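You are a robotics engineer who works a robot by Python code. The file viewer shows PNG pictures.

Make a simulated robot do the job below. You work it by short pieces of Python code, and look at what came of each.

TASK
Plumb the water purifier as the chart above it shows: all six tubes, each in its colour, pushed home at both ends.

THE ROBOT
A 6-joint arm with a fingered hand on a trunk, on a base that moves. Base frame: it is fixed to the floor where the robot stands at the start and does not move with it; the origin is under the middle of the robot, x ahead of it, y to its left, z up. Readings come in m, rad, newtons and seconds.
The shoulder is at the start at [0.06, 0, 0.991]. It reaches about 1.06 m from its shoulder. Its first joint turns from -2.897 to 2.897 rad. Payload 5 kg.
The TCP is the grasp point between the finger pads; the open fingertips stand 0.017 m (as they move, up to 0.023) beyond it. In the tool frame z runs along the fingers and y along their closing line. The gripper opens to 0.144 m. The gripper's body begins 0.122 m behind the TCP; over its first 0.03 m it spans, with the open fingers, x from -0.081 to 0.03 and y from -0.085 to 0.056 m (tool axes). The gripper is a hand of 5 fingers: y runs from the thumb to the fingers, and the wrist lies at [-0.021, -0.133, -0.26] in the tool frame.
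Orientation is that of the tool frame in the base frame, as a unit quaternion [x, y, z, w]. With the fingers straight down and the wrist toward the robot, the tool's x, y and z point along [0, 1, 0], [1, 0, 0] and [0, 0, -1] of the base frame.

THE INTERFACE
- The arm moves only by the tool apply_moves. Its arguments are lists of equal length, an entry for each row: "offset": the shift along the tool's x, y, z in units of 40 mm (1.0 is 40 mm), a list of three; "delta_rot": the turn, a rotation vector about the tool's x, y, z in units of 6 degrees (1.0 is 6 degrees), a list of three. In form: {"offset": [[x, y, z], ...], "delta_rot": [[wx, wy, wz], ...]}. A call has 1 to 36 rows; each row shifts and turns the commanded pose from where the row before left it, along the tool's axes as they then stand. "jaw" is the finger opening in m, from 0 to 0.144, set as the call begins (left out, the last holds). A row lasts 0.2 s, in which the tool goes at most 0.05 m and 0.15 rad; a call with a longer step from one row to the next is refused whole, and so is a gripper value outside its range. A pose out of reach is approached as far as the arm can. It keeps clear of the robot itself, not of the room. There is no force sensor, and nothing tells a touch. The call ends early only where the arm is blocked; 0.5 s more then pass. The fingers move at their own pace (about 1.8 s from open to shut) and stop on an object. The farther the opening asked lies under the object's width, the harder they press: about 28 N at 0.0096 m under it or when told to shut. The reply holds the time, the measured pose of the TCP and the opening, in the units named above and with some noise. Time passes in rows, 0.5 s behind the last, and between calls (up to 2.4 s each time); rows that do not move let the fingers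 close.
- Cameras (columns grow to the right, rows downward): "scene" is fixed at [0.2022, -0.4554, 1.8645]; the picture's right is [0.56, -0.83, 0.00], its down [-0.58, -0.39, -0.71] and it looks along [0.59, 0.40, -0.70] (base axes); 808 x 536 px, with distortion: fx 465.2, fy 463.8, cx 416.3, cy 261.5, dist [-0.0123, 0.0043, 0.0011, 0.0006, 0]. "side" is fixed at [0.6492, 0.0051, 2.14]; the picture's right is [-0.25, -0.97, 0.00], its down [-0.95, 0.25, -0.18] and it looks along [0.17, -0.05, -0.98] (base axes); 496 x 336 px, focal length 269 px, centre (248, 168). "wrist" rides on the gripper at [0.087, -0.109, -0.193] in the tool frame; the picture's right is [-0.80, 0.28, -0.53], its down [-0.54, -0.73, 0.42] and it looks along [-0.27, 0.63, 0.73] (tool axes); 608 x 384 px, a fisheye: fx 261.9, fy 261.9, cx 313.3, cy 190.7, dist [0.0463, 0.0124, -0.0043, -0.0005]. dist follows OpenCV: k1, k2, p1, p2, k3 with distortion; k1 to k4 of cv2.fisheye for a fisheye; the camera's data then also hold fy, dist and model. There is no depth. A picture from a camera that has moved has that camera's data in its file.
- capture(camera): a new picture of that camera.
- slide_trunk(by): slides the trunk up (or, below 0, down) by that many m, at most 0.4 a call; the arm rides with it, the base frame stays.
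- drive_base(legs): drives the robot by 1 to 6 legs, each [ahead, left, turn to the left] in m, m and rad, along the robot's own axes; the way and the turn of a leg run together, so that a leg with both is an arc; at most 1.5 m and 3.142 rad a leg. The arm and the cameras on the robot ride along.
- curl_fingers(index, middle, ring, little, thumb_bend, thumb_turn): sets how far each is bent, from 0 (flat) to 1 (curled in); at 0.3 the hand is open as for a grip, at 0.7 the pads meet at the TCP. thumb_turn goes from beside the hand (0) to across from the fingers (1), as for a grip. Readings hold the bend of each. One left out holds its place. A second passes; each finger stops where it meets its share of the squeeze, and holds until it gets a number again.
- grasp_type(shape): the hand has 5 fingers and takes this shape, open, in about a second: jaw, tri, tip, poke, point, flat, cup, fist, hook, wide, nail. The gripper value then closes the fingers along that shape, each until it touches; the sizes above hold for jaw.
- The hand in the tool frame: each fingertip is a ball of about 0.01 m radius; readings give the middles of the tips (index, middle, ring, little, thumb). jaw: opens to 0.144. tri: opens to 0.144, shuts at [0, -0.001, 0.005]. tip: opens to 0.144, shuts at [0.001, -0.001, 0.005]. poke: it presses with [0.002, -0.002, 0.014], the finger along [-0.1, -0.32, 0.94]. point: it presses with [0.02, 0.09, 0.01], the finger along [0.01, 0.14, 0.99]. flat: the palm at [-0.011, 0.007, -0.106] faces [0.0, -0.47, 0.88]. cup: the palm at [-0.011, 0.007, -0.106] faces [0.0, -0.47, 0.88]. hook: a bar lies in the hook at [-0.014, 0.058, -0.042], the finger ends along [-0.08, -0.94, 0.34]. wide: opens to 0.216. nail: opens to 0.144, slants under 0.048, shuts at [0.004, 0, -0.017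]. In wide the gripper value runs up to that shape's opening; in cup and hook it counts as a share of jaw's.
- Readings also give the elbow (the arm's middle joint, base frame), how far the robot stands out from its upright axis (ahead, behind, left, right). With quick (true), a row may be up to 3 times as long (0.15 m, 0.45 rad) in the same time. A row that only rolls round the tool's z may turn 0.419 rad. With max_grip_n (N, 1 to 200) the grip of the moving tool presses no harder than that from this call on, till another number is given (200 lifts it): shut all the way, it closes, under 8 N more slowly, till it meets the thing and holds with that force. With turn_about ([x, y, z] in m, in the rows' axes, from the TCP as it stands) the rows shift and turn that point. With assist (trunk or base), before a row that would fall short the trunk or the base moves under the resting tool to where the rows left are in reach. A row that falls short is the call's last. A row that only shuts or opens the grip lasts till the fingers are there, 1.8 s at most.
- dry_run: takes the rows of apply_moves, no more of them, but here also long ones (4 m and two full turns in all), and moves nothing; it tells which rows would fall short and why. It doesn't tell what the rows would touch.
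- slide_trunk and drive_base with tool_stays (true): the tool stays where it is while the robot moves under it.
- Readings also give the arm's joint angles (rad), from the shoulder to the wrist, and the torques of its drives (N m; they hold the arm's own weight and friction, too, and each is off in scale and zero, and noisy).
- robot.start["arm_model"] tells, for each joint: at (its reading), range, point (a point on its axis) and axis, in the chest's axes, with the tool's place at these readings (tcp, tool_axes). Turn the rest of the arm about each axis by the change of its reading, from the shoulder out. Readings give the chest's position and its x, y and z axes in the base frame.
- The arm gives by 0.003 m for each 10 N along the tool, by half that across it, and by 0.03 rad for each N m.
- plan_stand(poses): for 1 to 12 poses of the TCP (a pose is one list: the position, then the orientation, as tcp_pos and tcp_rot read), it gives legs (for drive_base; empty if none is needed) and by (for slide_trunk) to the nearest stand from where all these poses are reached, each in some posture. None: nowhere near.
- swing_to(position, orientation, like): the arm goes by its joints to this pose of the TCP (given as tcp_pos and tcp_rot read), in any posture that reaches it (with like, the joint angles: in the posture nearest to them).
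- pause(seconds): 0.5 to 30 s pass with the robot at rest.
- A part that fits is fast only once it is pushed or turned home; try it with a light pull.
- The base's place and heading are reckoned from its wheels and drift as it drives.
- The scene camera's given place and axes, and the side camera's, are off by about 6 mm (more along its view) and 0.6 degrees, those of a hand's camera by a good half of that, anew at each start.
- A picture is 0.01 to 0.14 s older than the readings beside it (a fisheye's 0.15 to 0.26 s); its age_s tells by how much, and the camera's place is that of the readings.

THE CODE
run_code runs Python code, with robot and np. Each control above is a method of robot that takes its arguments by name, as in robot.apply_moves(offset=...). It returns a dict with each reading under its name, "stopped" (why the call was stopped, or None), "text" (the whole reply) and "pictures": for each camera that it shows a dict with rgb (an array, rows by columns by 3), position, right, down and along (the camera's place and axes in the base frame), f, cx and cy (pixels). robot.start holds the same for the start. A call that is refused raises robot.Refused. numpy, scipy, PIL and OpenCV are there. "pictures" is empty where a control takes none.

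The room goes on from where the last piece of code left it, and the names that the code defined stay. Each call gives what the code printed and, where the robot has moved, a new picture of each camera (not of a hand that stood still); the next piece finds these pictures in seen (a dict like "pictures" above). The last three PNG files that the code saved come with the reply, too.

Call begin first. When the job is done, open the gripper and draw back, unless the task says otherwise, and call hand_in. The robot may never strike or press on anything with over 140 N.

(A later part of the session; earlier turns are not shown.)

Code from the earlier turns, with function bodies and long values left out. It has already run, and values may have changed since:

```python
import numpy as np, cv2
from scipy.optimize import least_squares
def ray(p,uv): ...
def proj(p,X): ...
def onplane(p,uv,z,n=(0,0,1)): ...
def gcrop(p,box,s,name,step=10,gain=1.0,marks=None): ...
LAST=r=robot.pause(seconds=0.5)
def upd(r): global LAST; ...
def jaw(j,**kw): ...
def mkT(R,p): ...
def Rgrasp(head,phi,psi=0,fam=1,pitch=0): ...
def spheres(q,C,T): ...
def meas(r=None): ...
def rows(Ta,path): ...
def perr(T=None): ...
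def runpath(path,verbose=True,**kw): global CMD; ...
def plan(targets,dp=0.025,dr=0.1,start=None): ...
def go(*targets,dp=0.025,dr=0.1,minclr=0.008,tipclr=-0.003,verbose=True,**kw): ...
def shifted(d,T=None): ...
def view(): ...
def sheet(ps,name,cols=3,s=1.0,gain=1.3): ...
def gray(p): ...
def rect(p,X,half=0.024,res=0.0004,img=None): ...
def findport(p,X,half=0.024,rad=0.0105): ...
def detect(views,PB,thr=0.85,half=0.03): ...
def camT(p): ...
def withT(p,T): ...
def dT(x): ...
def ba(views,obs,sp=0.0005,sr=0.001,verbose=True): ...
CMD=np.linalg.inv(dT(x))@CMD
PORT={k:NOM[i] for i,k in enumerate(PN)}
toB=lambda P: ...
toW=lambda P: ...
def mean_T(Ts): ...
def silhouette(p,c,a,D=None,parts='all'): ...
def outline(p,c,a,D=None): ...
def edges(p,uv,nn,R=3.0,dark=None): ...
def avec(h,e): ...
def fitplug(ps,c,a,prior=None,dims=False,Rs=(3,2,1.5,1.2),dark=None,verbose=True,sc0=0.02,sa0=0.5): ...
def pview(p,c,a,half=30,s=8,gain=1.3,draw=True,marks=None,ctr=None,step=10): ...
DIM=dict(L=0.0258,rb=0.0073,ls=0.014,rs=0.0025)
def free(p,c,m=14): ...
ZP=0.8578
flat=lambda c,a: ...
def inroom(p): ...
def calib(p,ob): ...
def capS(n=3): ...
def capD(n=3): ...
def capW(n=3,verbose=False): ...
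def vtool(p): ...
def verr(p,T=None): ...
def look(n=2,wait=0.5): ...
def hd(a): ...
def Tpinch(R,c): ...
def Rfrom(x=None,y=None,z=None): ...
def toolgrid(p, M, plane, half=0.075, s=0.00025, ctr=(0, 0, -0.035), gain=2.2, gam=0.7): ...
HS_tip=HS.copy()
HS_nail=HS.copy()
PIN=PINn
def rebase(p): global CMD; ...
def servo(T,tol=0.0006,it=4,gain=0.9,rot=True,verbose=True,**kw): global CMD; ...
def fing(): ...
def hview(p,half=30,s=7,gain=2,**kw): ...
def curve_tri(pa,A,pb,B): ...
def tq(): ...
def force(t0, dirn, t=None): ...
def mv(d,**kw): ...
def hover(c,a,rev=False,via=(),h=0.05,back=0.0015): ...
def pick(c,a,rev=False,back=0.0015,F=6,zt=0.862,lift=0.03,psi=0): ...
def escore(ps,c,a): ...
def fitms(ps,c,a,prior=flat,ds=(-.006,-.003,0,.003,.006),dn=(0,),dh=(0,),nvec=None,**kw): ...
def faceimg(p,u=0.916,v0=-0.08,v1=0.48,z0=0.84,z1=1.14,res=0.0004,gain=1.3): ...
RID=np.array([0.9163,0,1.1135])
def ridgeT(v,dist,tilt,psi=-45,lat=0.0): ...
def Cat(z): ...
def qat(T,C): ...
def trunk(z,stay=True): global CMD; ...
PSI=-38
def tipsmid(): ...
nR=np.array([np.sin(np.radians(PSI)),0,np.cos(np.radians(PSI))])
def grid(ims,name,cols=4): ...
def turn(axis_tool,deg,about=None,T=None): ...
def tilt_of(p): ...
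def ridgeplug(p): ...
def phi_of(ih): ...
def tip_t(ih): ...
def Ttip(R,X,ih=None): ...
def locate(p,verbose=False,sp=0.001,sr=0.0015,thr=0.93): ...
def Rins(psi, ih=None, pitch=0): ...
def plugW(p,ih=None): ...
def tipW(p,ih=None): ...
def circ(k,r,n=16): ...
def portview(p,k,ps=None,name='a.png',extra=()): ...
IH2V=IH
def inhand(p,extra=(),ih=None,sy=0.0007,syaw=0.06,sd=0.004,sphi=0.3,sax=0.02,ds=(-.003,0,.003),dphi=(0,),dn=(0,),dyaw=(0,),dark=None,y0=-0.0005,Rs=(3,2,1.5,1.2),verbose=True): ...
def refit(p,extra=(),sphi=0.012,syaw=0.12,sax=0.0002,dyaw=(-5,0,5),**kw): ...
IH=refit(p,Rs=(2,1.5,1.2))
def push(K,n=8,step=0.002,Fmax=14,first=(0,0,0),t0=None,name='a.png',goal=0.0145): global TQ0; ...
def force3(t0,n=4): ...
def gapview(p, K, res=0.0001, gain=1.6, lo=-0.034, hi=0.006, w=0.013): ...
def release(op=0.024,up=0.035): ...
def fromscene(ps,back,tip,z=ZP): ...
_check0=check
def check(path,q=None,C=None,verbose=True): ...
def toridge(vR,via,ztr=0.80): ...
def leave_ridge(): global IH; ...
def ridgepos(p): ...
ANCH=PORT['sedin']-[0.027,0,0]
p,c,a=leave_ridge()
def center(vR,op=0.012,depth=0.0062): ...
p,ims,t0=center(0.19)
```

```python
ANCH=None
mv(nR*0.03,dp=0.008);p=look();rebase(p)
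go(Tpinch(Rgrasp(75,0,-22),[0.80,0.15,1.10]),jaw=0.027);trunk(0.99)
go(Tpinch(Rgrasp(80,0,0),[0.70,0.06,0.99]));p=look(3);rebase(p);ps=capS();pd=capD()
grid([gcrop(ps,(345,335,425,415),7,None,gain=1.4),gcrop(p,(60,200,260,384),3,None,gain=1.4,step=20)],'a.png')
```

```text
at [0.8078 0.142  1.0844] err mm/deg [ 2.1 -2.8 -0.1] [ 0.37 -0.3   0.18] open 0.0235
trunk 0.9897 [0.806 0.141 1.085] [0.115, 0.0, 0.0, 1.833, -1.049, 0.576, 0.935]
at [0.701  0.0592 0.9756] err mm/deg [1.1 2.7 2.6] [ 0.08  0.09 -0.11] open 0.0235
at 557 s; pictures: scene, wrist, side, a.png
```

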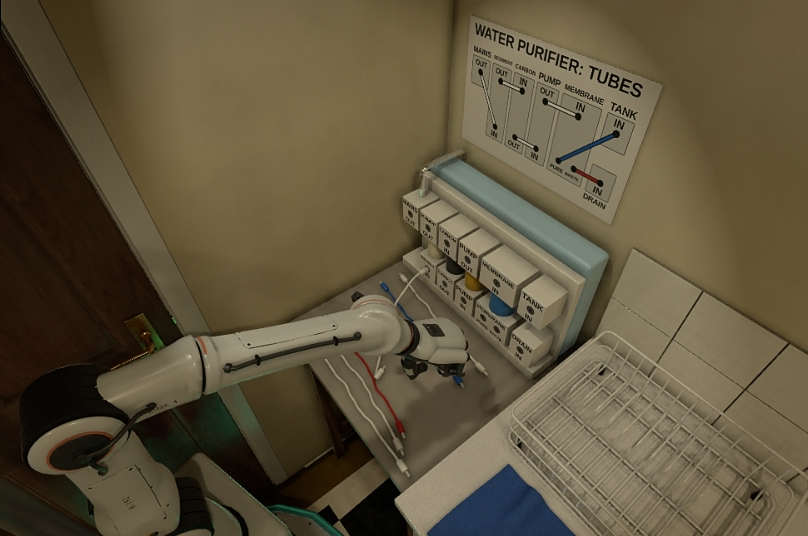

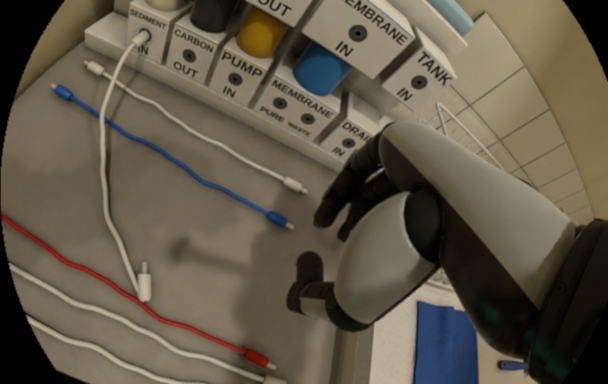

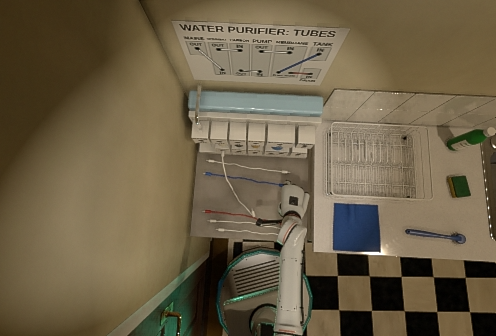

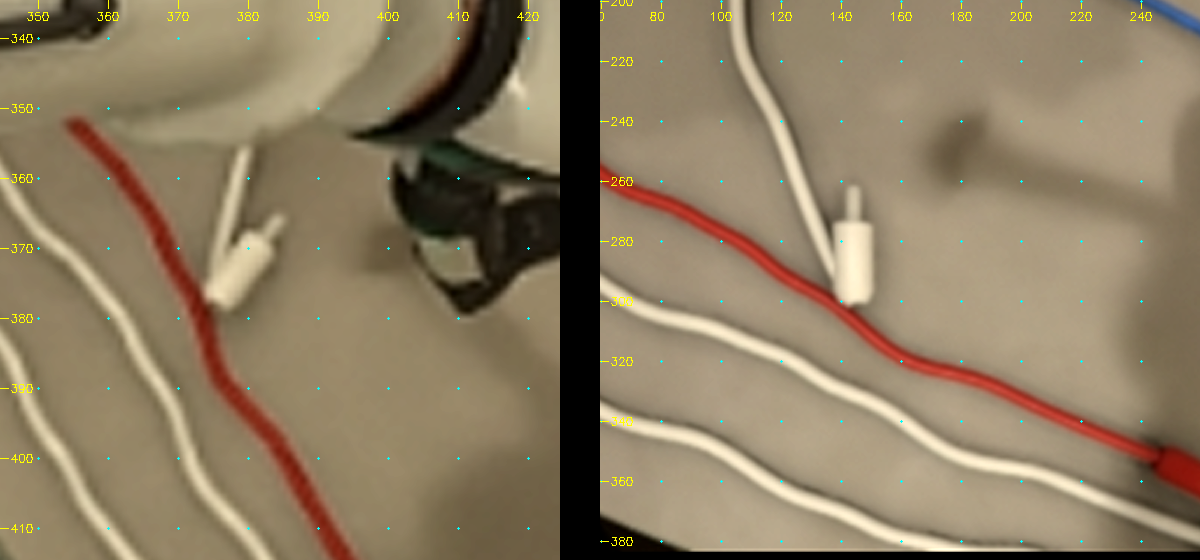

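```python
A=[(137,290),(127,265),(119,242),(107,218),(105,200),(105,180),(103,150),(103,120),(108,90),(120,65),(135,45)]
def ridge_snap(p,pts,R=4):
    g=cv2.GaussianBlur(gray(p),(0,0),1.0);pts=np.array(pts,float);t=np.gradient(pts,axis=0);n=np.c_[-t[:,1],t[:,0]];n/=np.linalg.norm(n,axis=1)[:,None];s=np.arange(-R,R+.01,.1)
    xy=(pts[:,None]+s[None,:,None]*n[:,None]).astype(np.float32);pr=cv2.remap(g,xy[...,0],xy[...,1],cv2.INTER_CUBIC);return pts+n*s[pr.argmax(1)][:,None]
go(Tpinch(Rgrasp(60,10,0),[0.72,0.03,1.03]));p2=look(3);rebase(p2);pd=capD(5)
A=ridge_snap(p,A)
grid([gcrop(pd,(210,150,280,230),8,None,gain=1.3),gcrop(p2,(60,60,300,384),2,None,gain=1.3,step=20)],'a.png')
Bd=ridge_snap(pd,[(222.5,156),(223.5,165),(225,175),(229,184),(233,191),(237,199),(243,205),(250,213)],3);print(Bd)
print(np.round(curve_tri(p,A,pd,Bd),3))
```

```text
at [0.7191 0.0285 1.0097] err mm/deg [-1.  -0.9 -3. ] [ 0.43 -0.06 -0.1 ] open 0.0235
[[222.40061163 156.01104315]
 [223.00427285 165.06522726]
 [225.38422571 174.88877677]
 [229.35777088 183.82111456]
 [233.08823529 190.95294118]
 [237.56961343 198.59313326]
 [243.1465587  204.86390978]
 [252.03195708 211.22203756]]
[[6.330e-01 1.890e-01 8.400e-01 2.616e+00]
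 [6.520e-01 2.120e-01 8.420e-01 1.341e+00]
 [6.690e-01 2.280e-01 8.590e-01 2.000e-03]
 [6.730e-01 2.350e-01 9.200e-01 7.000e-03]
 [6.460e-01 2.010e-01 1.055e+00 2.000e-02]
 [7.250e-01 2.780e-01 8.660e-01 1.800e-02]
 [7.540e-01 2.960e-01 8.750e-01 1.700e-02]
 [7.720e-01 3.060e-01 9.060e-01 9.000e-03]
 [8.140e-01 3.260e-01 9.060e-01 1.600e-02]
 [8.490e-01 3.350e-01 9.180e-01 2.100e-02]
 [8.830e-01 3.390e-01 9.290e-01 3.400e-02]]
at 558 s; pictures: scene, wrist, side, a.png
```

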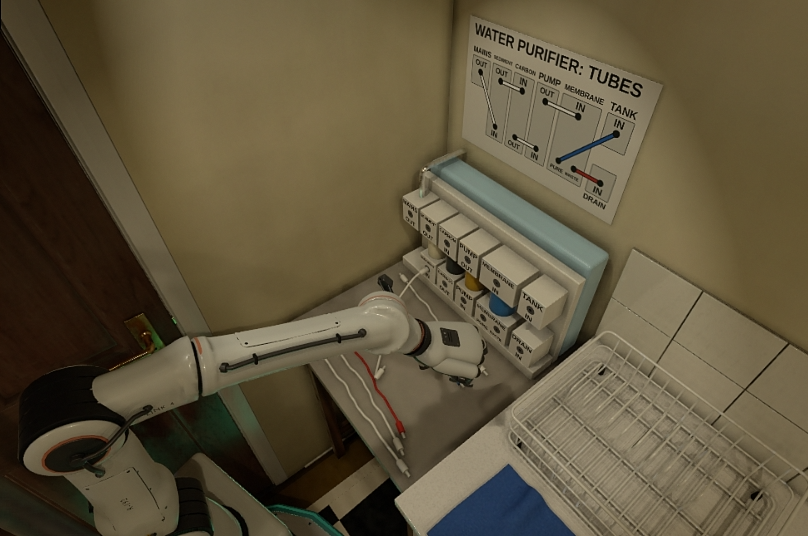

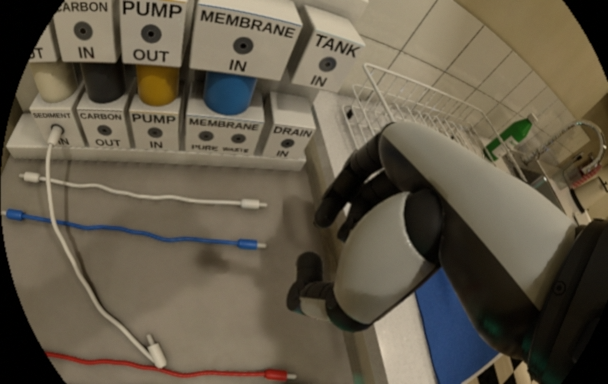

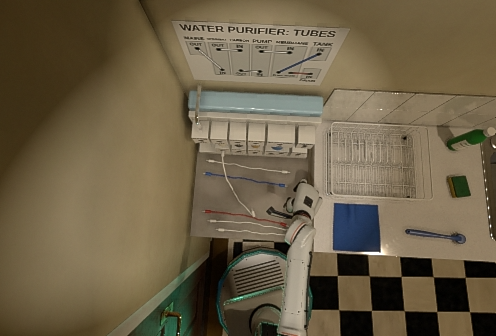

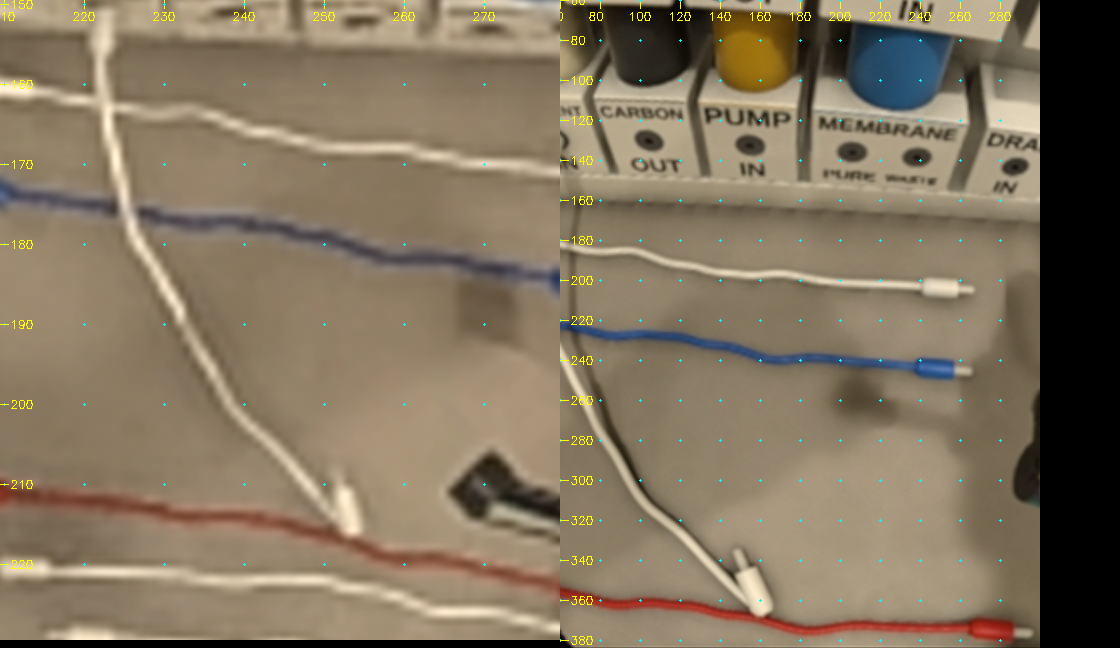

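```python
Pt=onplane(p,A[2],0.855);Pa=onplane(p,A[1],0.854);Pb=onplane(p,A[3],0.857);at=(Pb-Pa);at[2]=0;at/=np.linalg.norm(at);print(Pt,hd(at),onplane(p,(143,299),ZP))
p=hover(Pt,at,back=0)
M=vtool(p);grid([gcrop(p,(240,190,360,310),4,None,gain=1.5,marks=proj(p,np.array([Pa,Pt,Pb])))],'b.png')
p=pick(Pt,at,back=0,lift=0)
```

```text
[0.6701343  0.22927305 0.855     ] 48.41895868743513 [0.62228067 0.18114535 0.8578    ]
at [0.6693 0.2236 0.892 ] err mm/deg [ 1.1 -2.7 -3. ] [ 0.06 -0.1   0.06] open 0.0235
servo 2 left mm [-0.3 -0.4  0. ] deg [-0.14  0.15 -0.06] ports 4
down 6 F 7.6 seen [-0.1  1.  -0.9]
shut open 0.0003 idx [0.005, 0.0107, -0.0162] th [0.0031, -0.0117, -0.0169] tq [-1.82, -16.34, -0.83, -8.79, -0.27, -0.29, -0.13]
up open 0.0016 idx [0.005, 0.0107, -0.0162] th [0.0034, -0.0125, -0.0182] tq [0.42, -20.85, -1.12, -13.93, -1.65, -0.25, 0.07]
held? open 0.0016 idx [0.005, 0.0107, -0.0162] th [0.0034, -0.0125, -0.0182] tq [-0.2, -20.3, -0.81, -12.95, -1.71, -0.28, 0.06]
at 578 s; pictures: scene, wrist, side, b.png, a.png
```

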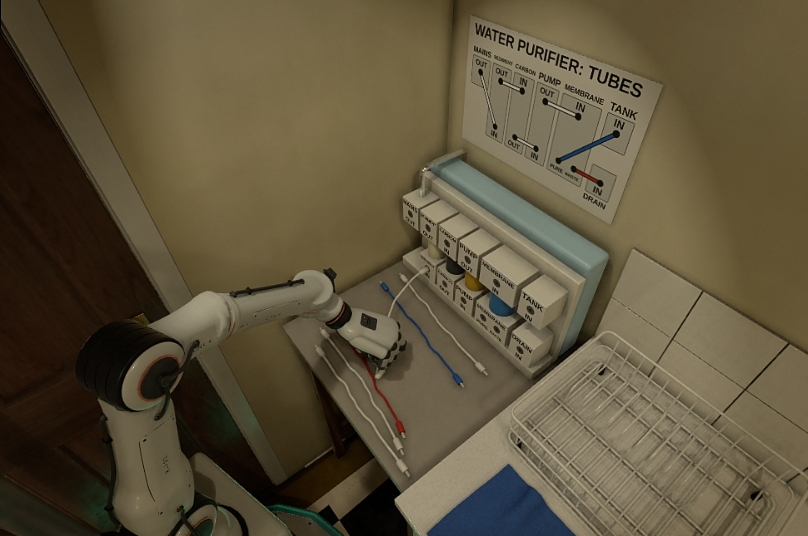

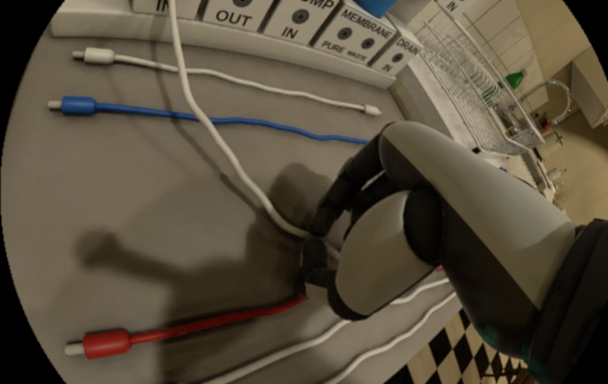

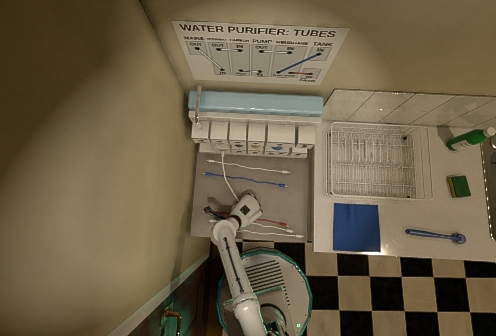

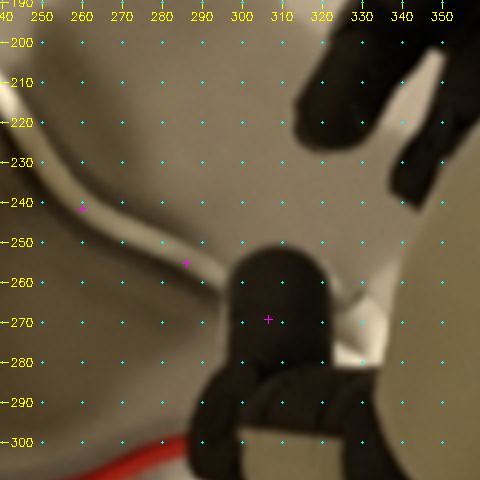

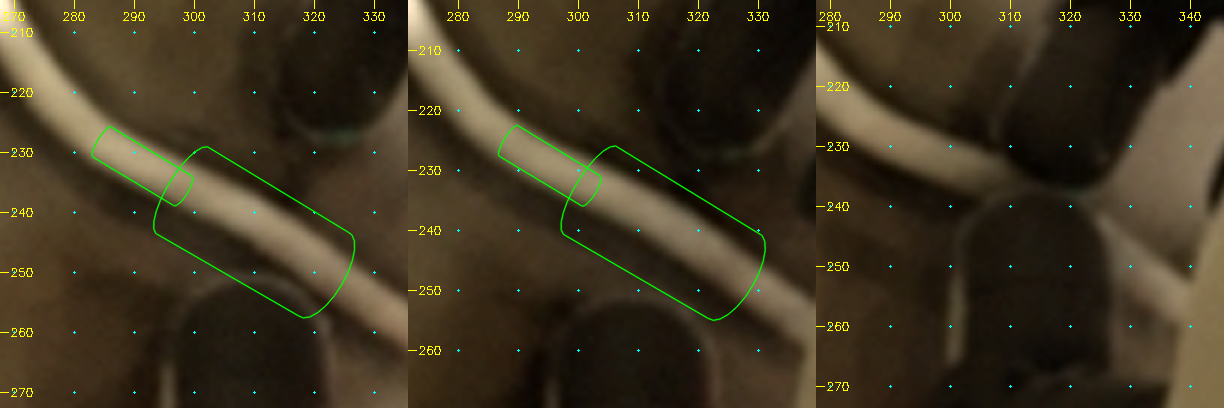

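```python
go(Tpinch(Rgrasp(52,0),[0.69,0.225,0.93]),Tpinch(Rgrasp(75,0),[0.72,0.15,0.93]),dp=0.01,dr=0.05);p=look(2,wait=1.5);rebase(p);print(fing());ps=capS()
grid([gcrop(ps,(370,320,470,420),6,None,gain=1.5)],'a.png')
```

```text
at [0.7186 0.1473 0.9152] err mm/deg [-0.9  0.8  2.2] [ 0.25 -0.24  0.01] open 0.0016
open 0.0016 idx [0.005, 0.0107, -0.0162] th [0.0034, -0.0125, -0.0182] tq [0.1, -20.27, -1.47, -15.47, -0.84, -1.57, 0.05]
at 584 s; pictures: scene, wrist, side, a.png
```

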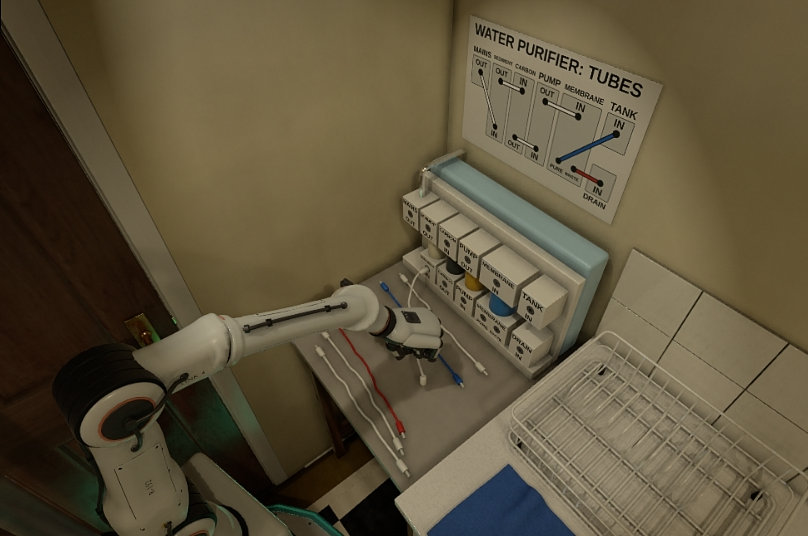

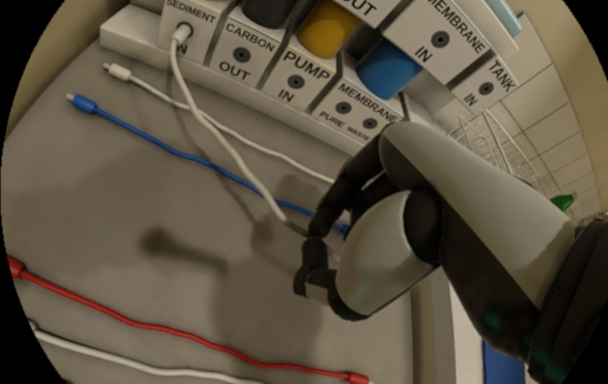

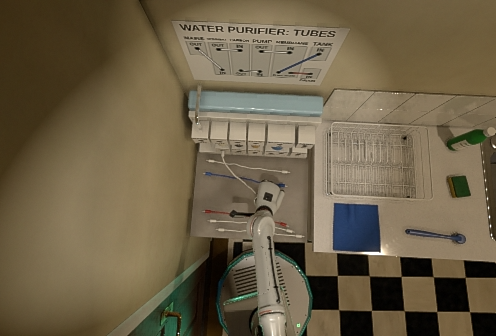

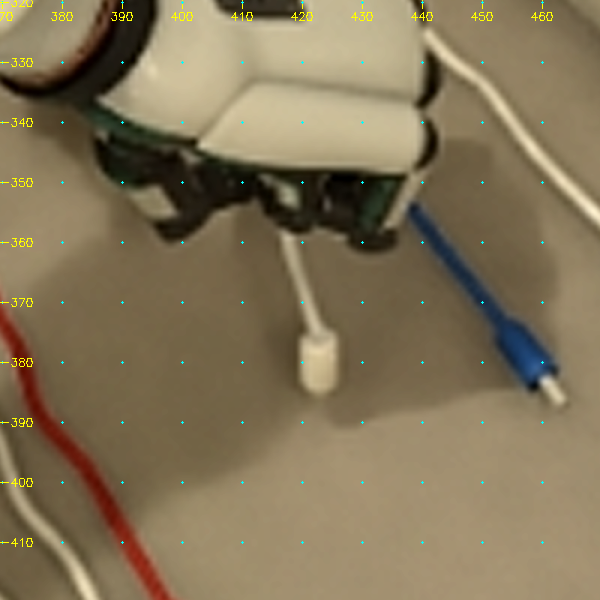

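```python
d=ray(ps,(422.5,376));pc=(CMD@np.r_[PIN,1])[:3]
for z in (0.89,0.90,0.91): X=onplane(ps,(422.5,376),z);print(z,np.round(X,3),np.linalg.norm(X-pc))
go(Tpinch(Rgrasp(75,0),[0.72,0.156,0.915]),Tpinch(Rgrasp(75,0),[0.722,0.19,0.893]),Tpinch(Rgrasp(75,0),[0.722,0.21,0.867]),dp=0.006,minclr=0.003)
ps1=capS();jaw(0.022);upd(robot.pause(seconds=0.7));go(shifted([0,0,0.06]),dp=0.01,minclr=0.003);go(shifted([0,-0.13,0.04]));p=look(3);rebase(p);ps=capS()
grid([gcrop(ps1,(370,330,450,410),6,None,gain=1.5),gcrop(ps,(370,330,450,410),6,None,gain=1.5)],'a.png')
```

```text
0.89 [0.703 0.097 0.89 ] 0.07000067950794407
0.9 [0.699 0.092 0.9  ] 0.06962205279736679
0.91 [0.695 0.087 0.91 ] 0.0711993876059731
at [0.7218 0.2059 0.8484] err mm/deg [ 0.3 -0.6 -1.6] [ 0.    0.   -0.04] open 0.0016
at [0.7227 0.2066 0.909 ] err mm/deg [ 1.1  0.1 -1. ] [ 0.   -0.16 -0.04] open 0.0229
at [0.7192 0.0728 0.9488] err mm/deg [-2.3 -3.7 -1.2] [0.32 0.01 0.01] open 0.0229
at 594 s; pictures: scene, wrist, side, a.png
```

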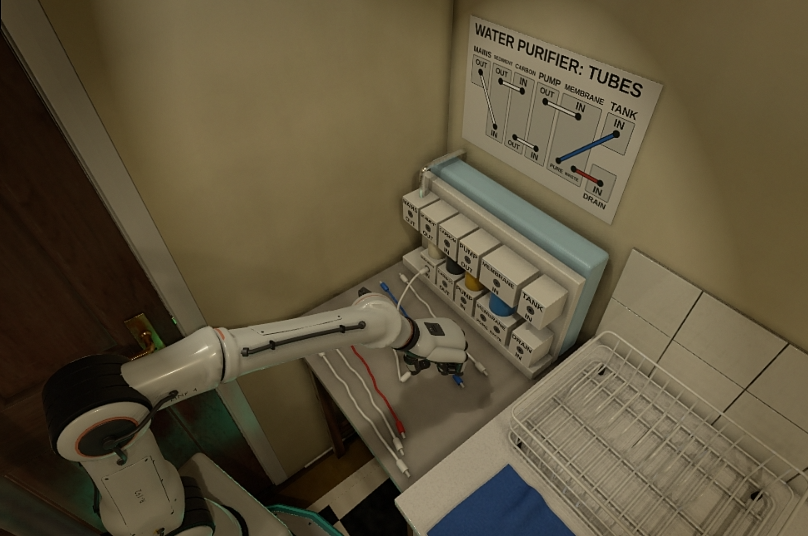

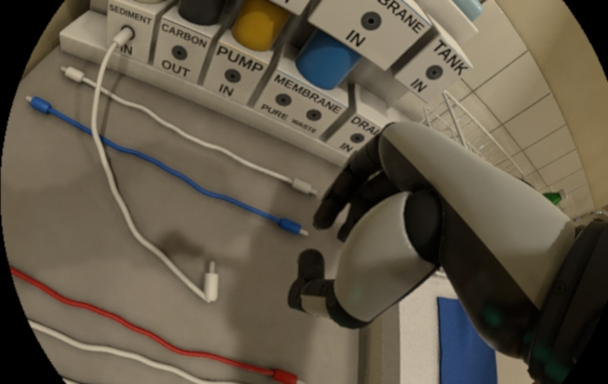

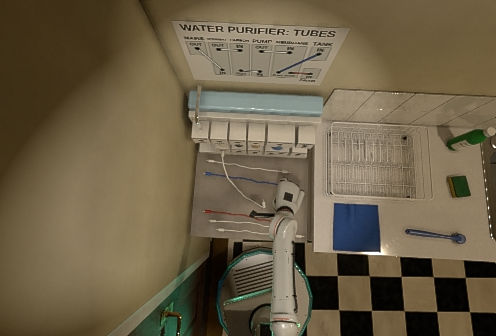

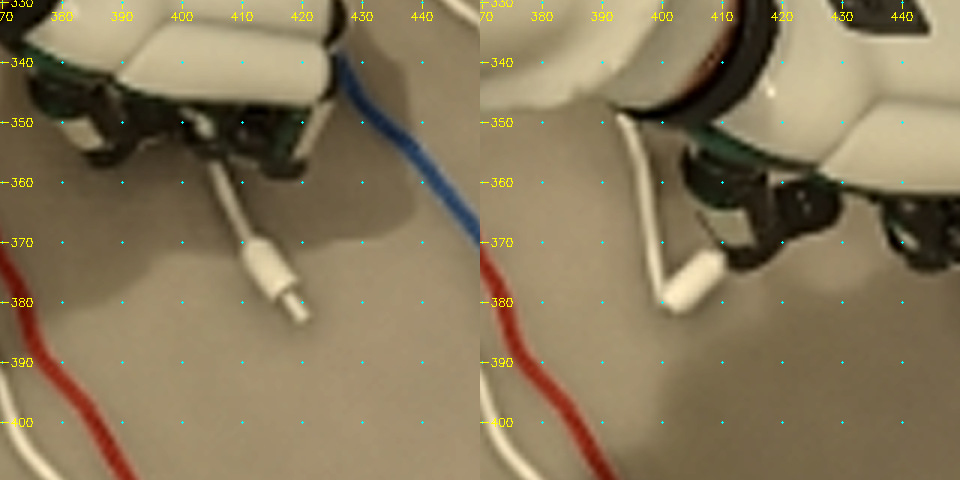

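```python
b=onplane(p,(210,300),ZP);t=onplane(p,(212.5,262),ZP);a=(t-b)/np.linalg.norm(t-b);c,a=fitms([p],(b+t)/2-0.007*a,a)
Jn=c-a*0.013;tb=onplane(p,(170,268),0.855)-Jn;print('joint',Jn,'tube heading',hd(tb))
upd(robot.grasp_type(shape='poke'));print(LAST['fingertips'],LAST['opening']);p=look(2);rebase(p)
ti=np.array(LAST['fingertips'][0]);HS=HS_tip.copy();HS[0,:3]=ti;HS[0,3]=0.01;HS[1]=HS[0]
def pol(r,th,z): return np.r_[Jn[:2]+r*np.array([np.cos(np.radians(th)),np.sin(np.radians(th))]),z]
Rp=Rgrasp(90,0);Tp=lambda X:mkT(Rp,X-Rp@ti)
th0=hd(a)+0.5*(hd(tb)-hd(a));print(th0)
go(Tp(pol(0.056,th0,0.90)),Tp(pol(0.056,th0,0.872)),dp=0.012);p=servo(Tp(pol(0.056,th0,0.8655)),it=2,minclr=0.003)
grid([pview(p,c,a,50,5,marks=proj(p,np.array([pol(0.056,th0,0.8655),pol(0.034,th0,0.8655)]))),pview(capS(),c,a,25,10)],'a.png')
```

```text
fit c [680.1 137.4 857.8] head 7.7 elev -0.0 score 43.8
joint [0.66723618 0.13568901 0.8578045 ] tube heading 66.02111072160503
[[0.0025, 0.0, 0.0036], [-0.0132, -0.0053, -0.0637], [-0.0356, -0.0106, -0.0708], [-0.0553, -0.0124, -0.0811], [0.0196, -0.0008, -0.0523]] 0.0001
36.86542390109908
at [0.7138 0.1683 0.8755] err mm/deg [ 1.8  1.5 -0.1] [-0.21  0.3   0.22] open 0.0001
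servo 2 left mm [-0.9  0.1  0.1] deg [ 0.16 -0.22 -0.2 ] ports 4
at 601 s; pictures: scene, wrist, side, a.png
```

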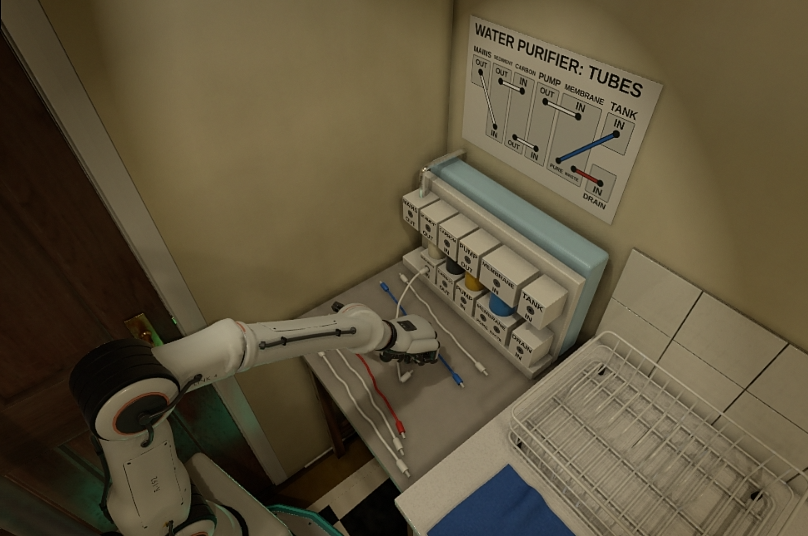

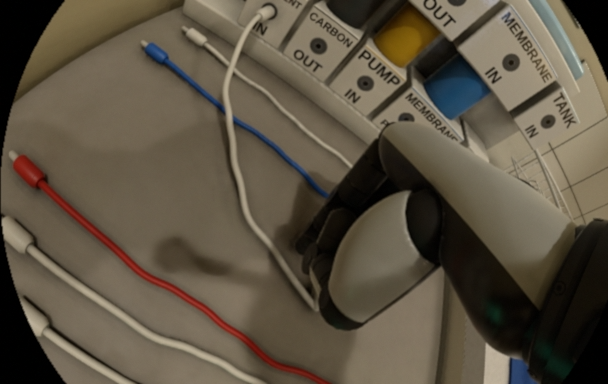

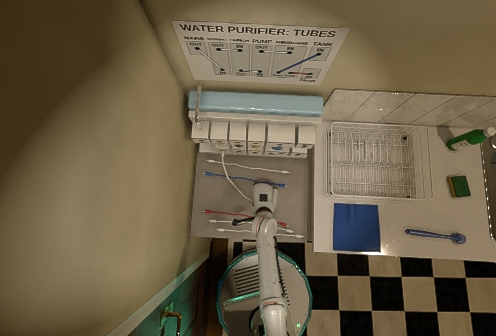

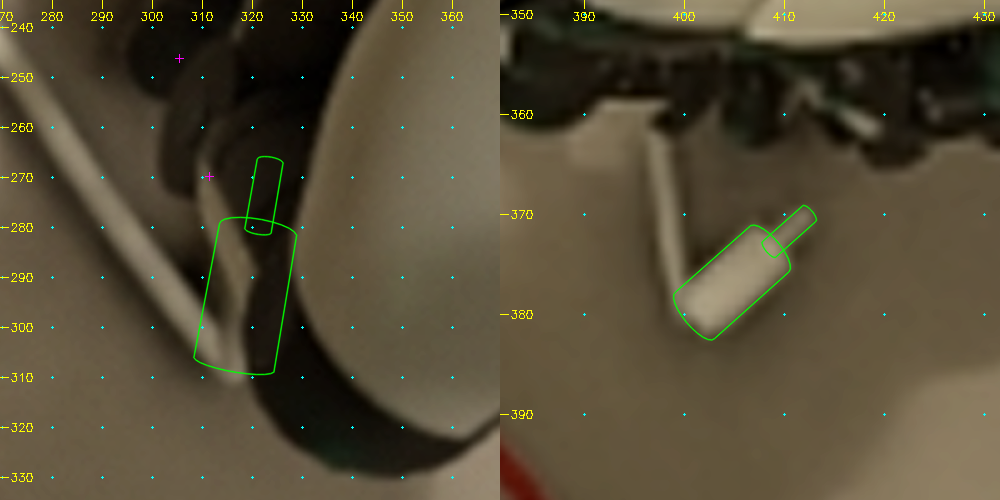

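```python
zz=0.8645;ims=[]
go(Tp(pol(0.030,th0,zz)),dp=0.006,minclr=0.002,verbose=False)
for seg in ((20,5,-10),(-25,-40),(-55,-70)):
    go(*[Tp(pol(0.030,t,zz)) for t in seg],dp=0.005,minclr=0.002,verbose=False);ims.append(gcrop(capS(),(380,355,430,405),8,None,gain=1.5))
go(shifted([0.01,0,0.06]),dp=0.012,minclr=0.002);ps=capS();ims.append(gcrop(ps,(380,355,430,405),8,None,gain=1.5));grid(ims,'a.png')
```

```text
at [0.6858 0.1042 0.9299] err mm/deg [-1.7 -0.8  1.8] [-0.02  0.16  0.22] open 0.0001
at 608 s; pictures: scene, wrist, side, a.png
```

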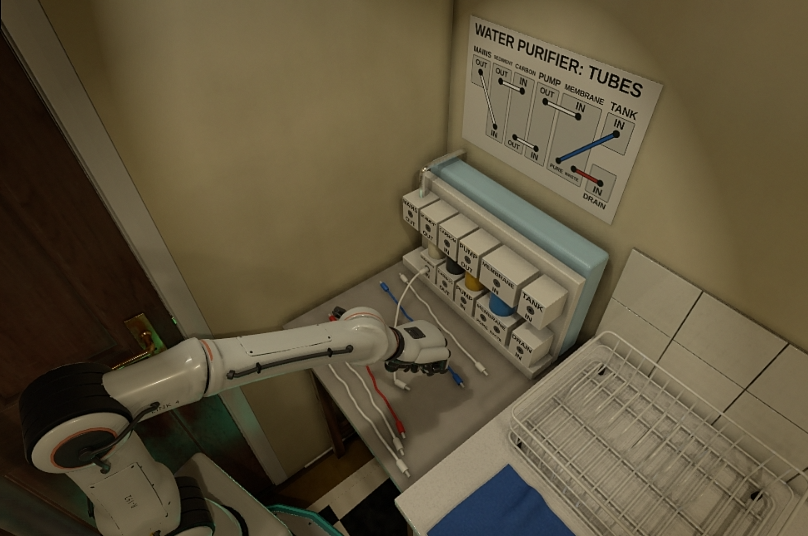

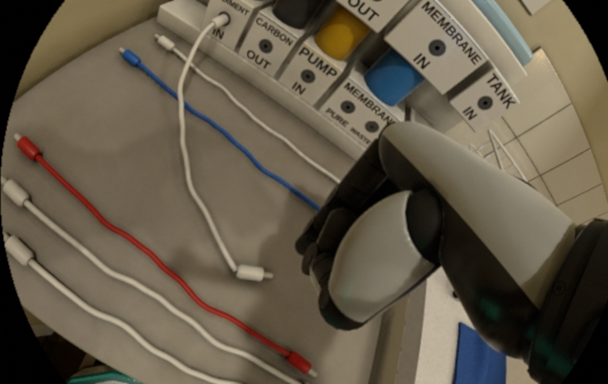

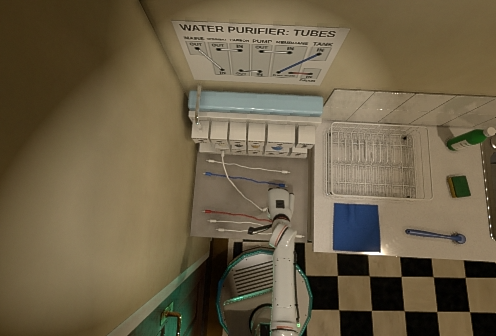

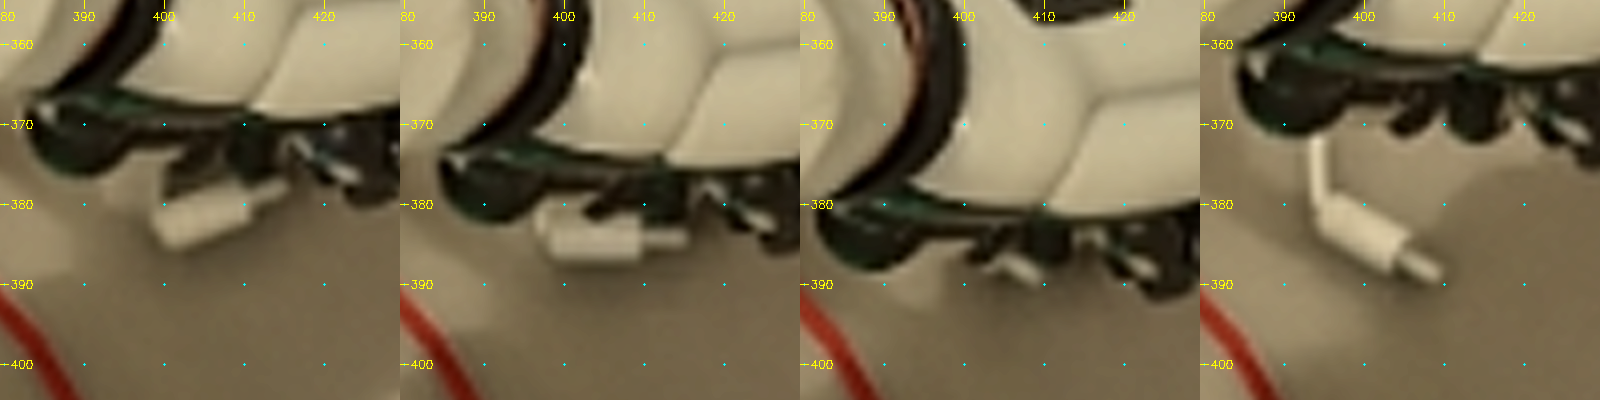

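```python
HS=HS_nail;upd(robot.grasp_type(shape='nail'));jaw(0.027,max_grip_n=10);p=look();rebase(p)
c,a=fromscene(ps,(395,381),(409.5,389));c,a=fitms([ps],c,a,ds=(-.002,0,.002),Rs=(2,1.5,1.2))
p=hover(c,a,via=[Tpinch(Rgrasp(10,0),[0.68,0.11,0.96])]);ps=capS()
c,a=fitms([p],c,a,dh=(-5,5))
def pick(c,a,rev=False,back=0.0015,F=6,zt=0.862,lift=0.03,psi=0,grip=5):
    Rg=Rgrasp(hd(-a if rev else a),0,psi);Tg=Tpinch(Rg,np.r_[c[:2]-back*a[:2],zt])
    go(shifted([0,0,0.016],Tg),dp=0.012,minclr=0.003,verbose=False)
    p=servo(shifted([0,0,0.012],Tg),minclr=0.002,it=2)
    mv([0,0,-0.007],dp=0.004);p=look(1);e=verr(p,Tg)[0];t0=tq();rebase(p)
    d=np.r_[-e[:2]/1000*0.7,0]
    for i in range(9):
        mv(d+[0,0,-0.0014]);d=d*0;upd(robot.pause(seconds=0.5));f=force(t0,[0,0,1])
        if f>F:break
    p=capW(1);e=verr(p,Tg)[0];print('down',i,'F %.1f'%f,'seen',e);im1=pview(p,c,a,34,5,gain=1.8)
    jaw(0.0,max_grip_n=grip);upd(robot.pause(seconds=1.0));print('shut',fing())
    for i in range(3): mv([0,0,0.004])
    if lift and LAST['opening']>0.006: mv([0,0,lift],dp=0.008)
    p=look();rebase(p);print('held?',fing())
    grid([im1,hview(p,34,5,gain=1.8)],'a.png');return p
p=pick(c,a,back=0.001)
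```

```text
fit c [659.3 130.1 857.8] head -70.8 elev -0.0 score 47.1
at [0.6577 0.1361 0.8925] err mm/deg [ 0.5  1.4 -2.5] [-0.05  0.41 -0.1 ] open 0.028
fit c [665.5 127.8 868.6] head -68.4 elev 0.0 score 41.7
servo 2 left mm [-0.5 -2.1  1.2] deg [-0.01  0.1  -0.01] ports 0
down 6 F 9.2 seen [ 1.7  2.  -0.7]
shut open 0.0126 idx [0.0048, 0.015, -0.0174] th [0.003, -0.0157, -0.0175] tq [-0.33, -26.49, -1.49, -10.75, -0.26, 0.16, -0.11]
held? open 0.0102 idx [0.005, 0.0147, -0.016] th [0.0028, -0.0161, -0.0162] tq [-0.47, -29.3, -0.97, -11.84, -0.44, 1.07, -0.03]
at 638 s; pictures: scene, wrist, side, a.png
```

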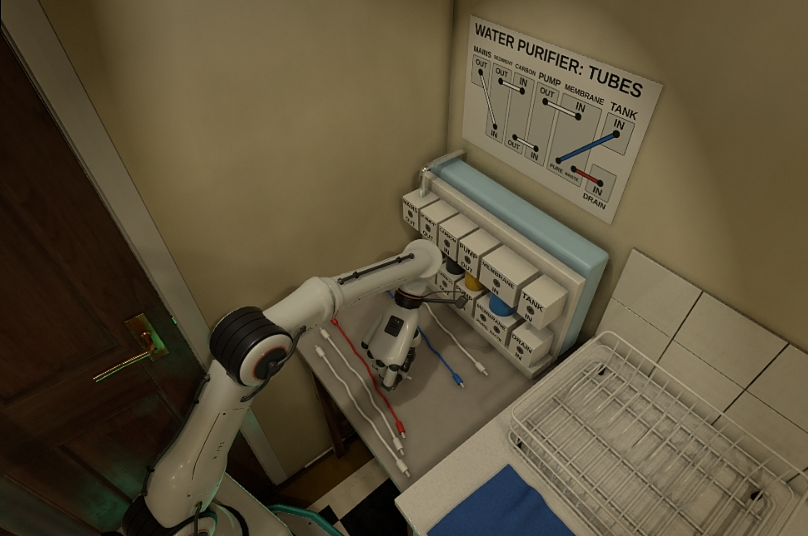

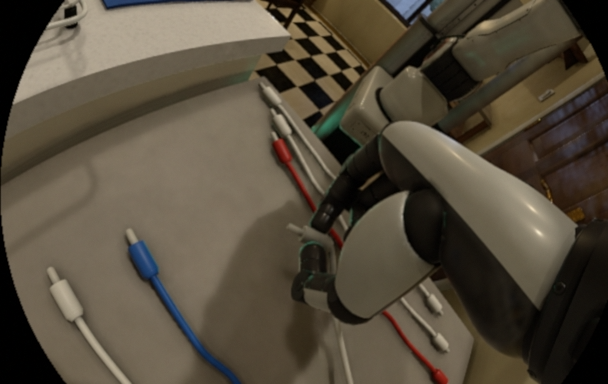

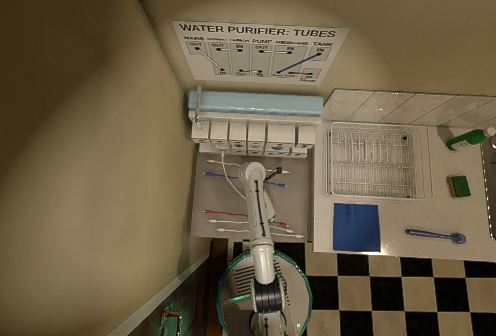

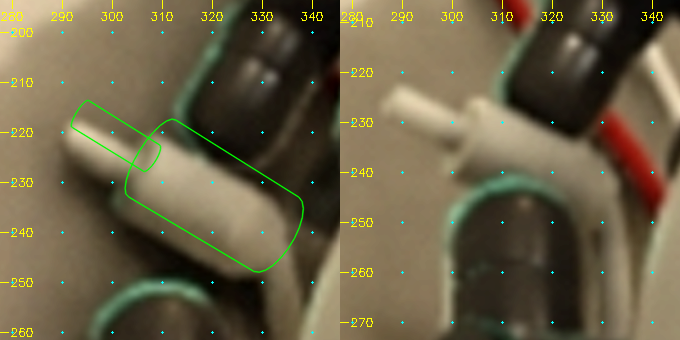

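```python
def fitplug(ps,c,a,prior=None,dims=False,Rs=(3,2,1.5,1.2),dark=None,verbose=True,sc0=0.02,sa0=0.5):
    c0=np.array(c,float);a0=np.array(a,float)/np.linalg.norm(a);n1=np.cross(a0,[0.11,0.07,1]);n1/=np.linalg.norm(n1);n2=np.cross(a0,n1)
    def un(x):
        a=a0+x[3]*n1+x[4]*n2;return c0+x[:3],a/np.linalg.norm(a)
    x=np.zeros(5)
    for R in Rs:
        c,a=un(x);E=[]
        for p in ps:
            uv,nn,tag,vis,_=silhouette(p,c,a);e,w=edges(p,uv,nn,R,dark);E.append((e,nn,w*vis*p.get('wt',1)))
        def res(x):
            c,a=un(x);r=np.concatenate([((silhouette(p,c,a)[0]-e)*nn).sum(1)*w/0.3 for p,(e,nn,w) in zip(ps,E)])
            r=np.sign(r)*1.5*np.sqrt(np.log1p((r/1.5)**2))
            return np.concatenate([r,x[:3]/sc0,x[3:5]/sa0]+([prior(c,a)] if prior else []))
        s=least_squares(res,x,x_scale=np.r_[[.001]*3,.03,.03],max_nfev=25);x=s.x
    c,a=un(x)
    if verbose: print('c',np.round(c*1000,1),'head %.1f elev %.1f'%(hd(a),np.degrees(np.arcsin(a[2]))))
    return c,a,DIM
def toridge(vR,via,ztr=0.80):
    go(*via,dp=0.02,dr=0.08);print(fing());trunk(ztr);p=look();rebase(p)
    go(ridgeT(vR,0.07,0,PSI),ridgeT(vR,0.028,0,PSI),dp=0.015,dr=0.06,verbose=False);p=servo(ridgeT(vR,0.018,0,PSI),it=3,minclr=0.002);print(fing())
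    return p
def rock(n=3,amp=9,goal=8.6,add=0.0015,t0=None):
    ims=[];done=False
    for k in range(n):
        for w in (-amp,amp,amp,-amp):
            go(turn([0,1,0],w),minclr=-0.015,tipclr=-0.02,verbose=False,dr=0.05);p=look(1,0.5);d=ridgepos(p);tl=tilt_of(p)
            print('(%.0f: %.1f %.1f o%.1f)'%(tl,d[0],d[1],LAST['opening']*1000),end=' ')
            if d[0]<goal: done=True
            if d[0]<6.3: mv(nR*0.002,minclr=-0.015,tipclr=-0.02)
            if done and abs(tl)<3:break
        f=force(t0,nR);print('F %.1f'%f);ims.append(pview(p,*ridgeplug(p),28,6,gain=1.7))
        if done or LAST['opening']<0.0055:break
        if f<13: mv(-nR*add,minclr=-0.015,tipclr=-0.02)
    return p,ims
def center(vR,depth=0.005,n=3):
    global TR0
    TR0=tq();p0=capW(1)
    go(ridgeT(vR,depth,0,PSI),dp=0.002,minclr=-0.01,tipclr=-0.015,verbose=False);p=look(1);print('press',ridgepos(p),'F %.1f'%force(TR0,nR),LAST['opening'])
    ims=[hview(p0,28,6,gain=1.7),pview(p,*ridgeplug(p),28,6,gain=1.7)]
    p,im=rock(n,t0=TR0);grid(ims+im,'a.png',5);return p
ANCH=PORT['sedin']-[0.027,0,0]
p=toridge(0.262,[Tpinch(Rgrasp(-50,0),[0.69,0.16,0.95]),Tpinch(Rgrasp(0,0),[0.74,0.19,1.02]),Tpinch(Rgrasp(70,0,-22),[0.80,0.23,1.12])])
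p=center(0.262)
```

```text
at [0.8038 0.2222 1.105 ] err mm/deg [-1.5 -2.2  0.5] [-0.19  0.21  0.19] open 0.0101
open 0.0101 idx [0.005, 0.0147, -0.016] th [0.0028, -0.0157, -0.0183] tq [-0.98, -22.4, -1.11, -17.45, -2.2, -1.58, 0.04]
trunk 0.8022 [0.805 0.223 1.107] [-0.091, 0.159, 0.0, 1.131, -1.072, 1.283, 0.466]
servo 3 left mm [-0.3 -0.5 -0.3] deg [-0.09  0.08  0.13] ports 6
open 0.0105 idx [0.005, 0.0147, -0.016] th [0.0028, -0.0157, -0.0183] tq [-0.49, -26.18, -0.87, -18.32, -0.76, -2.87, 0.04]
press (6.3, 0.2) F 1.0 0.0102
(-9: 6.8 0.8 o10.3) (0: 6.2 0.1 o10.3) F 0.1
at 662 s; pictures: scene, wrist, side, a.png
```

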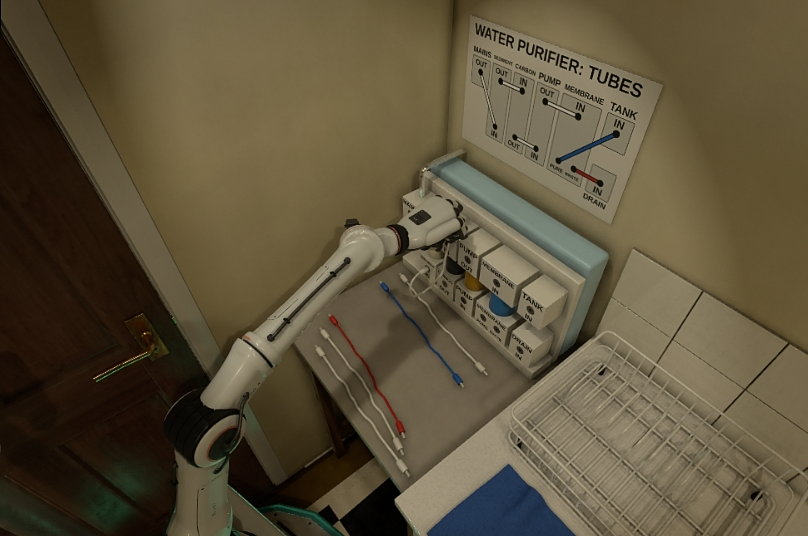

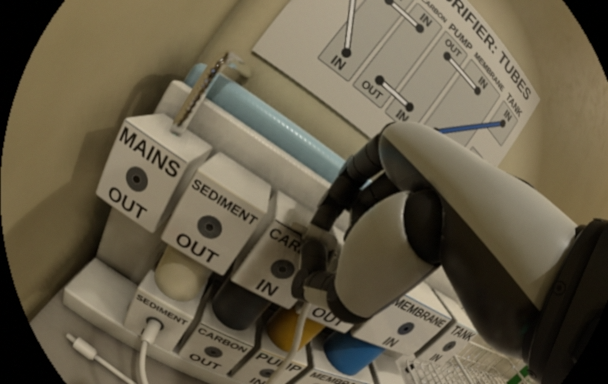

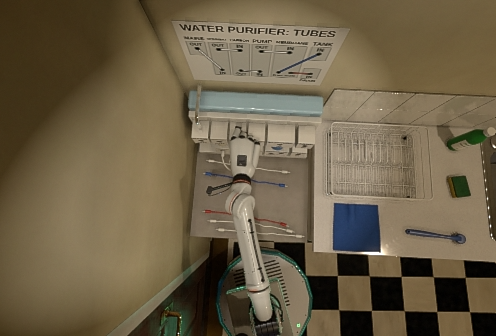

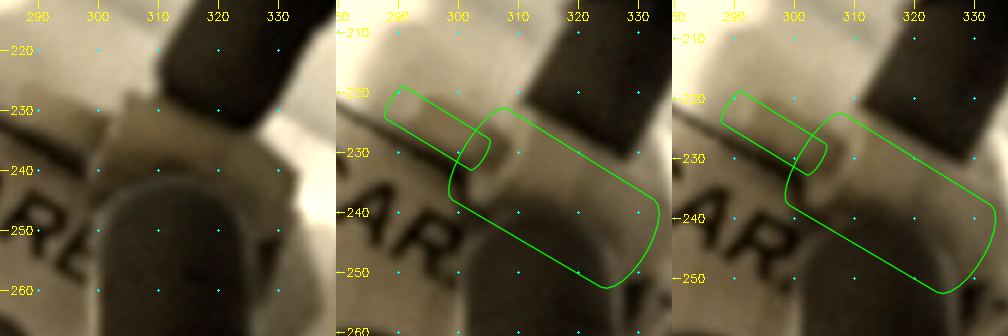

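```python
def measure(T,dphi=(-10,0,10),name='a.png',sphi=0.5):
    global IH,IH2V
    go(T,dp=0.015,dr=0.06,verbose=False);p=look(3);rebase(p);ps=capS(5);print(fing(),'ports',p['nports'])
    IH,c,a=inhand(p,[ps],dphi=dphi,sphi=sphi,syaw=0.2,sy=0.001);IH2V=IH
    grid([pview(p,c,a,28,6,gain=1.4),pview(ps,c,a,17,10,gain=1.5,draw=False),pview(ps,c,a,17,10,gain=1.5)],name,4);return p
p,c,a=leave_ridge();im=pview(p,c,a,28,6,gain=1.7);grid([im],'b.png')
go(Tpinch(Rgrasp(50,10,-5),[0.79,0.23,1.06]),dp=0.015,dr=0.06);trunk(0.99);p=look(1);rebase(p)
p=measure(Tpinch(Rgrasp(-35,25,0),[0.79,0.20,0.99]))
```

```text
open 0.0064 idx [0.0043, 0.0122, -0.0172] th [0.0042, -0.013, -0.0194] tq [-0.84, -25.43, -0.56, -17.61, -0.81, -2.98, 0.12]
in hand c [  3.5  -0.9 -21.7] phi 12.6 yaw 0.0 depth -4.6 ahead -1.0 score 34.5
at [0.7914 0.227  1.0439] err mm/deg [ 0.2 -1.4  1.1] [ 0.31 -0.12 -0.22] open 0.0064
trunk 0.9891 [0.79  0.226 1.042] [-0.054, 0.188, 0.0, 1.592, -0.984, 1.1, 1.114]
open 0.0049 idx [0.0043, 0.0122, -0.0172] th [0.0027, -0.0132, -0.0184] tq [0.44, -32.49, -0.8, -12.68, -2.23, -0.95, 0.06] ports 8
in hand c [  3.    0.7 -19. ] phi 10.7 yaw -2.7 depth -1.9 ahead -0.9 score 77.5
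at 679 s; pictures: scene, wrist, side, b.png, a.png
```

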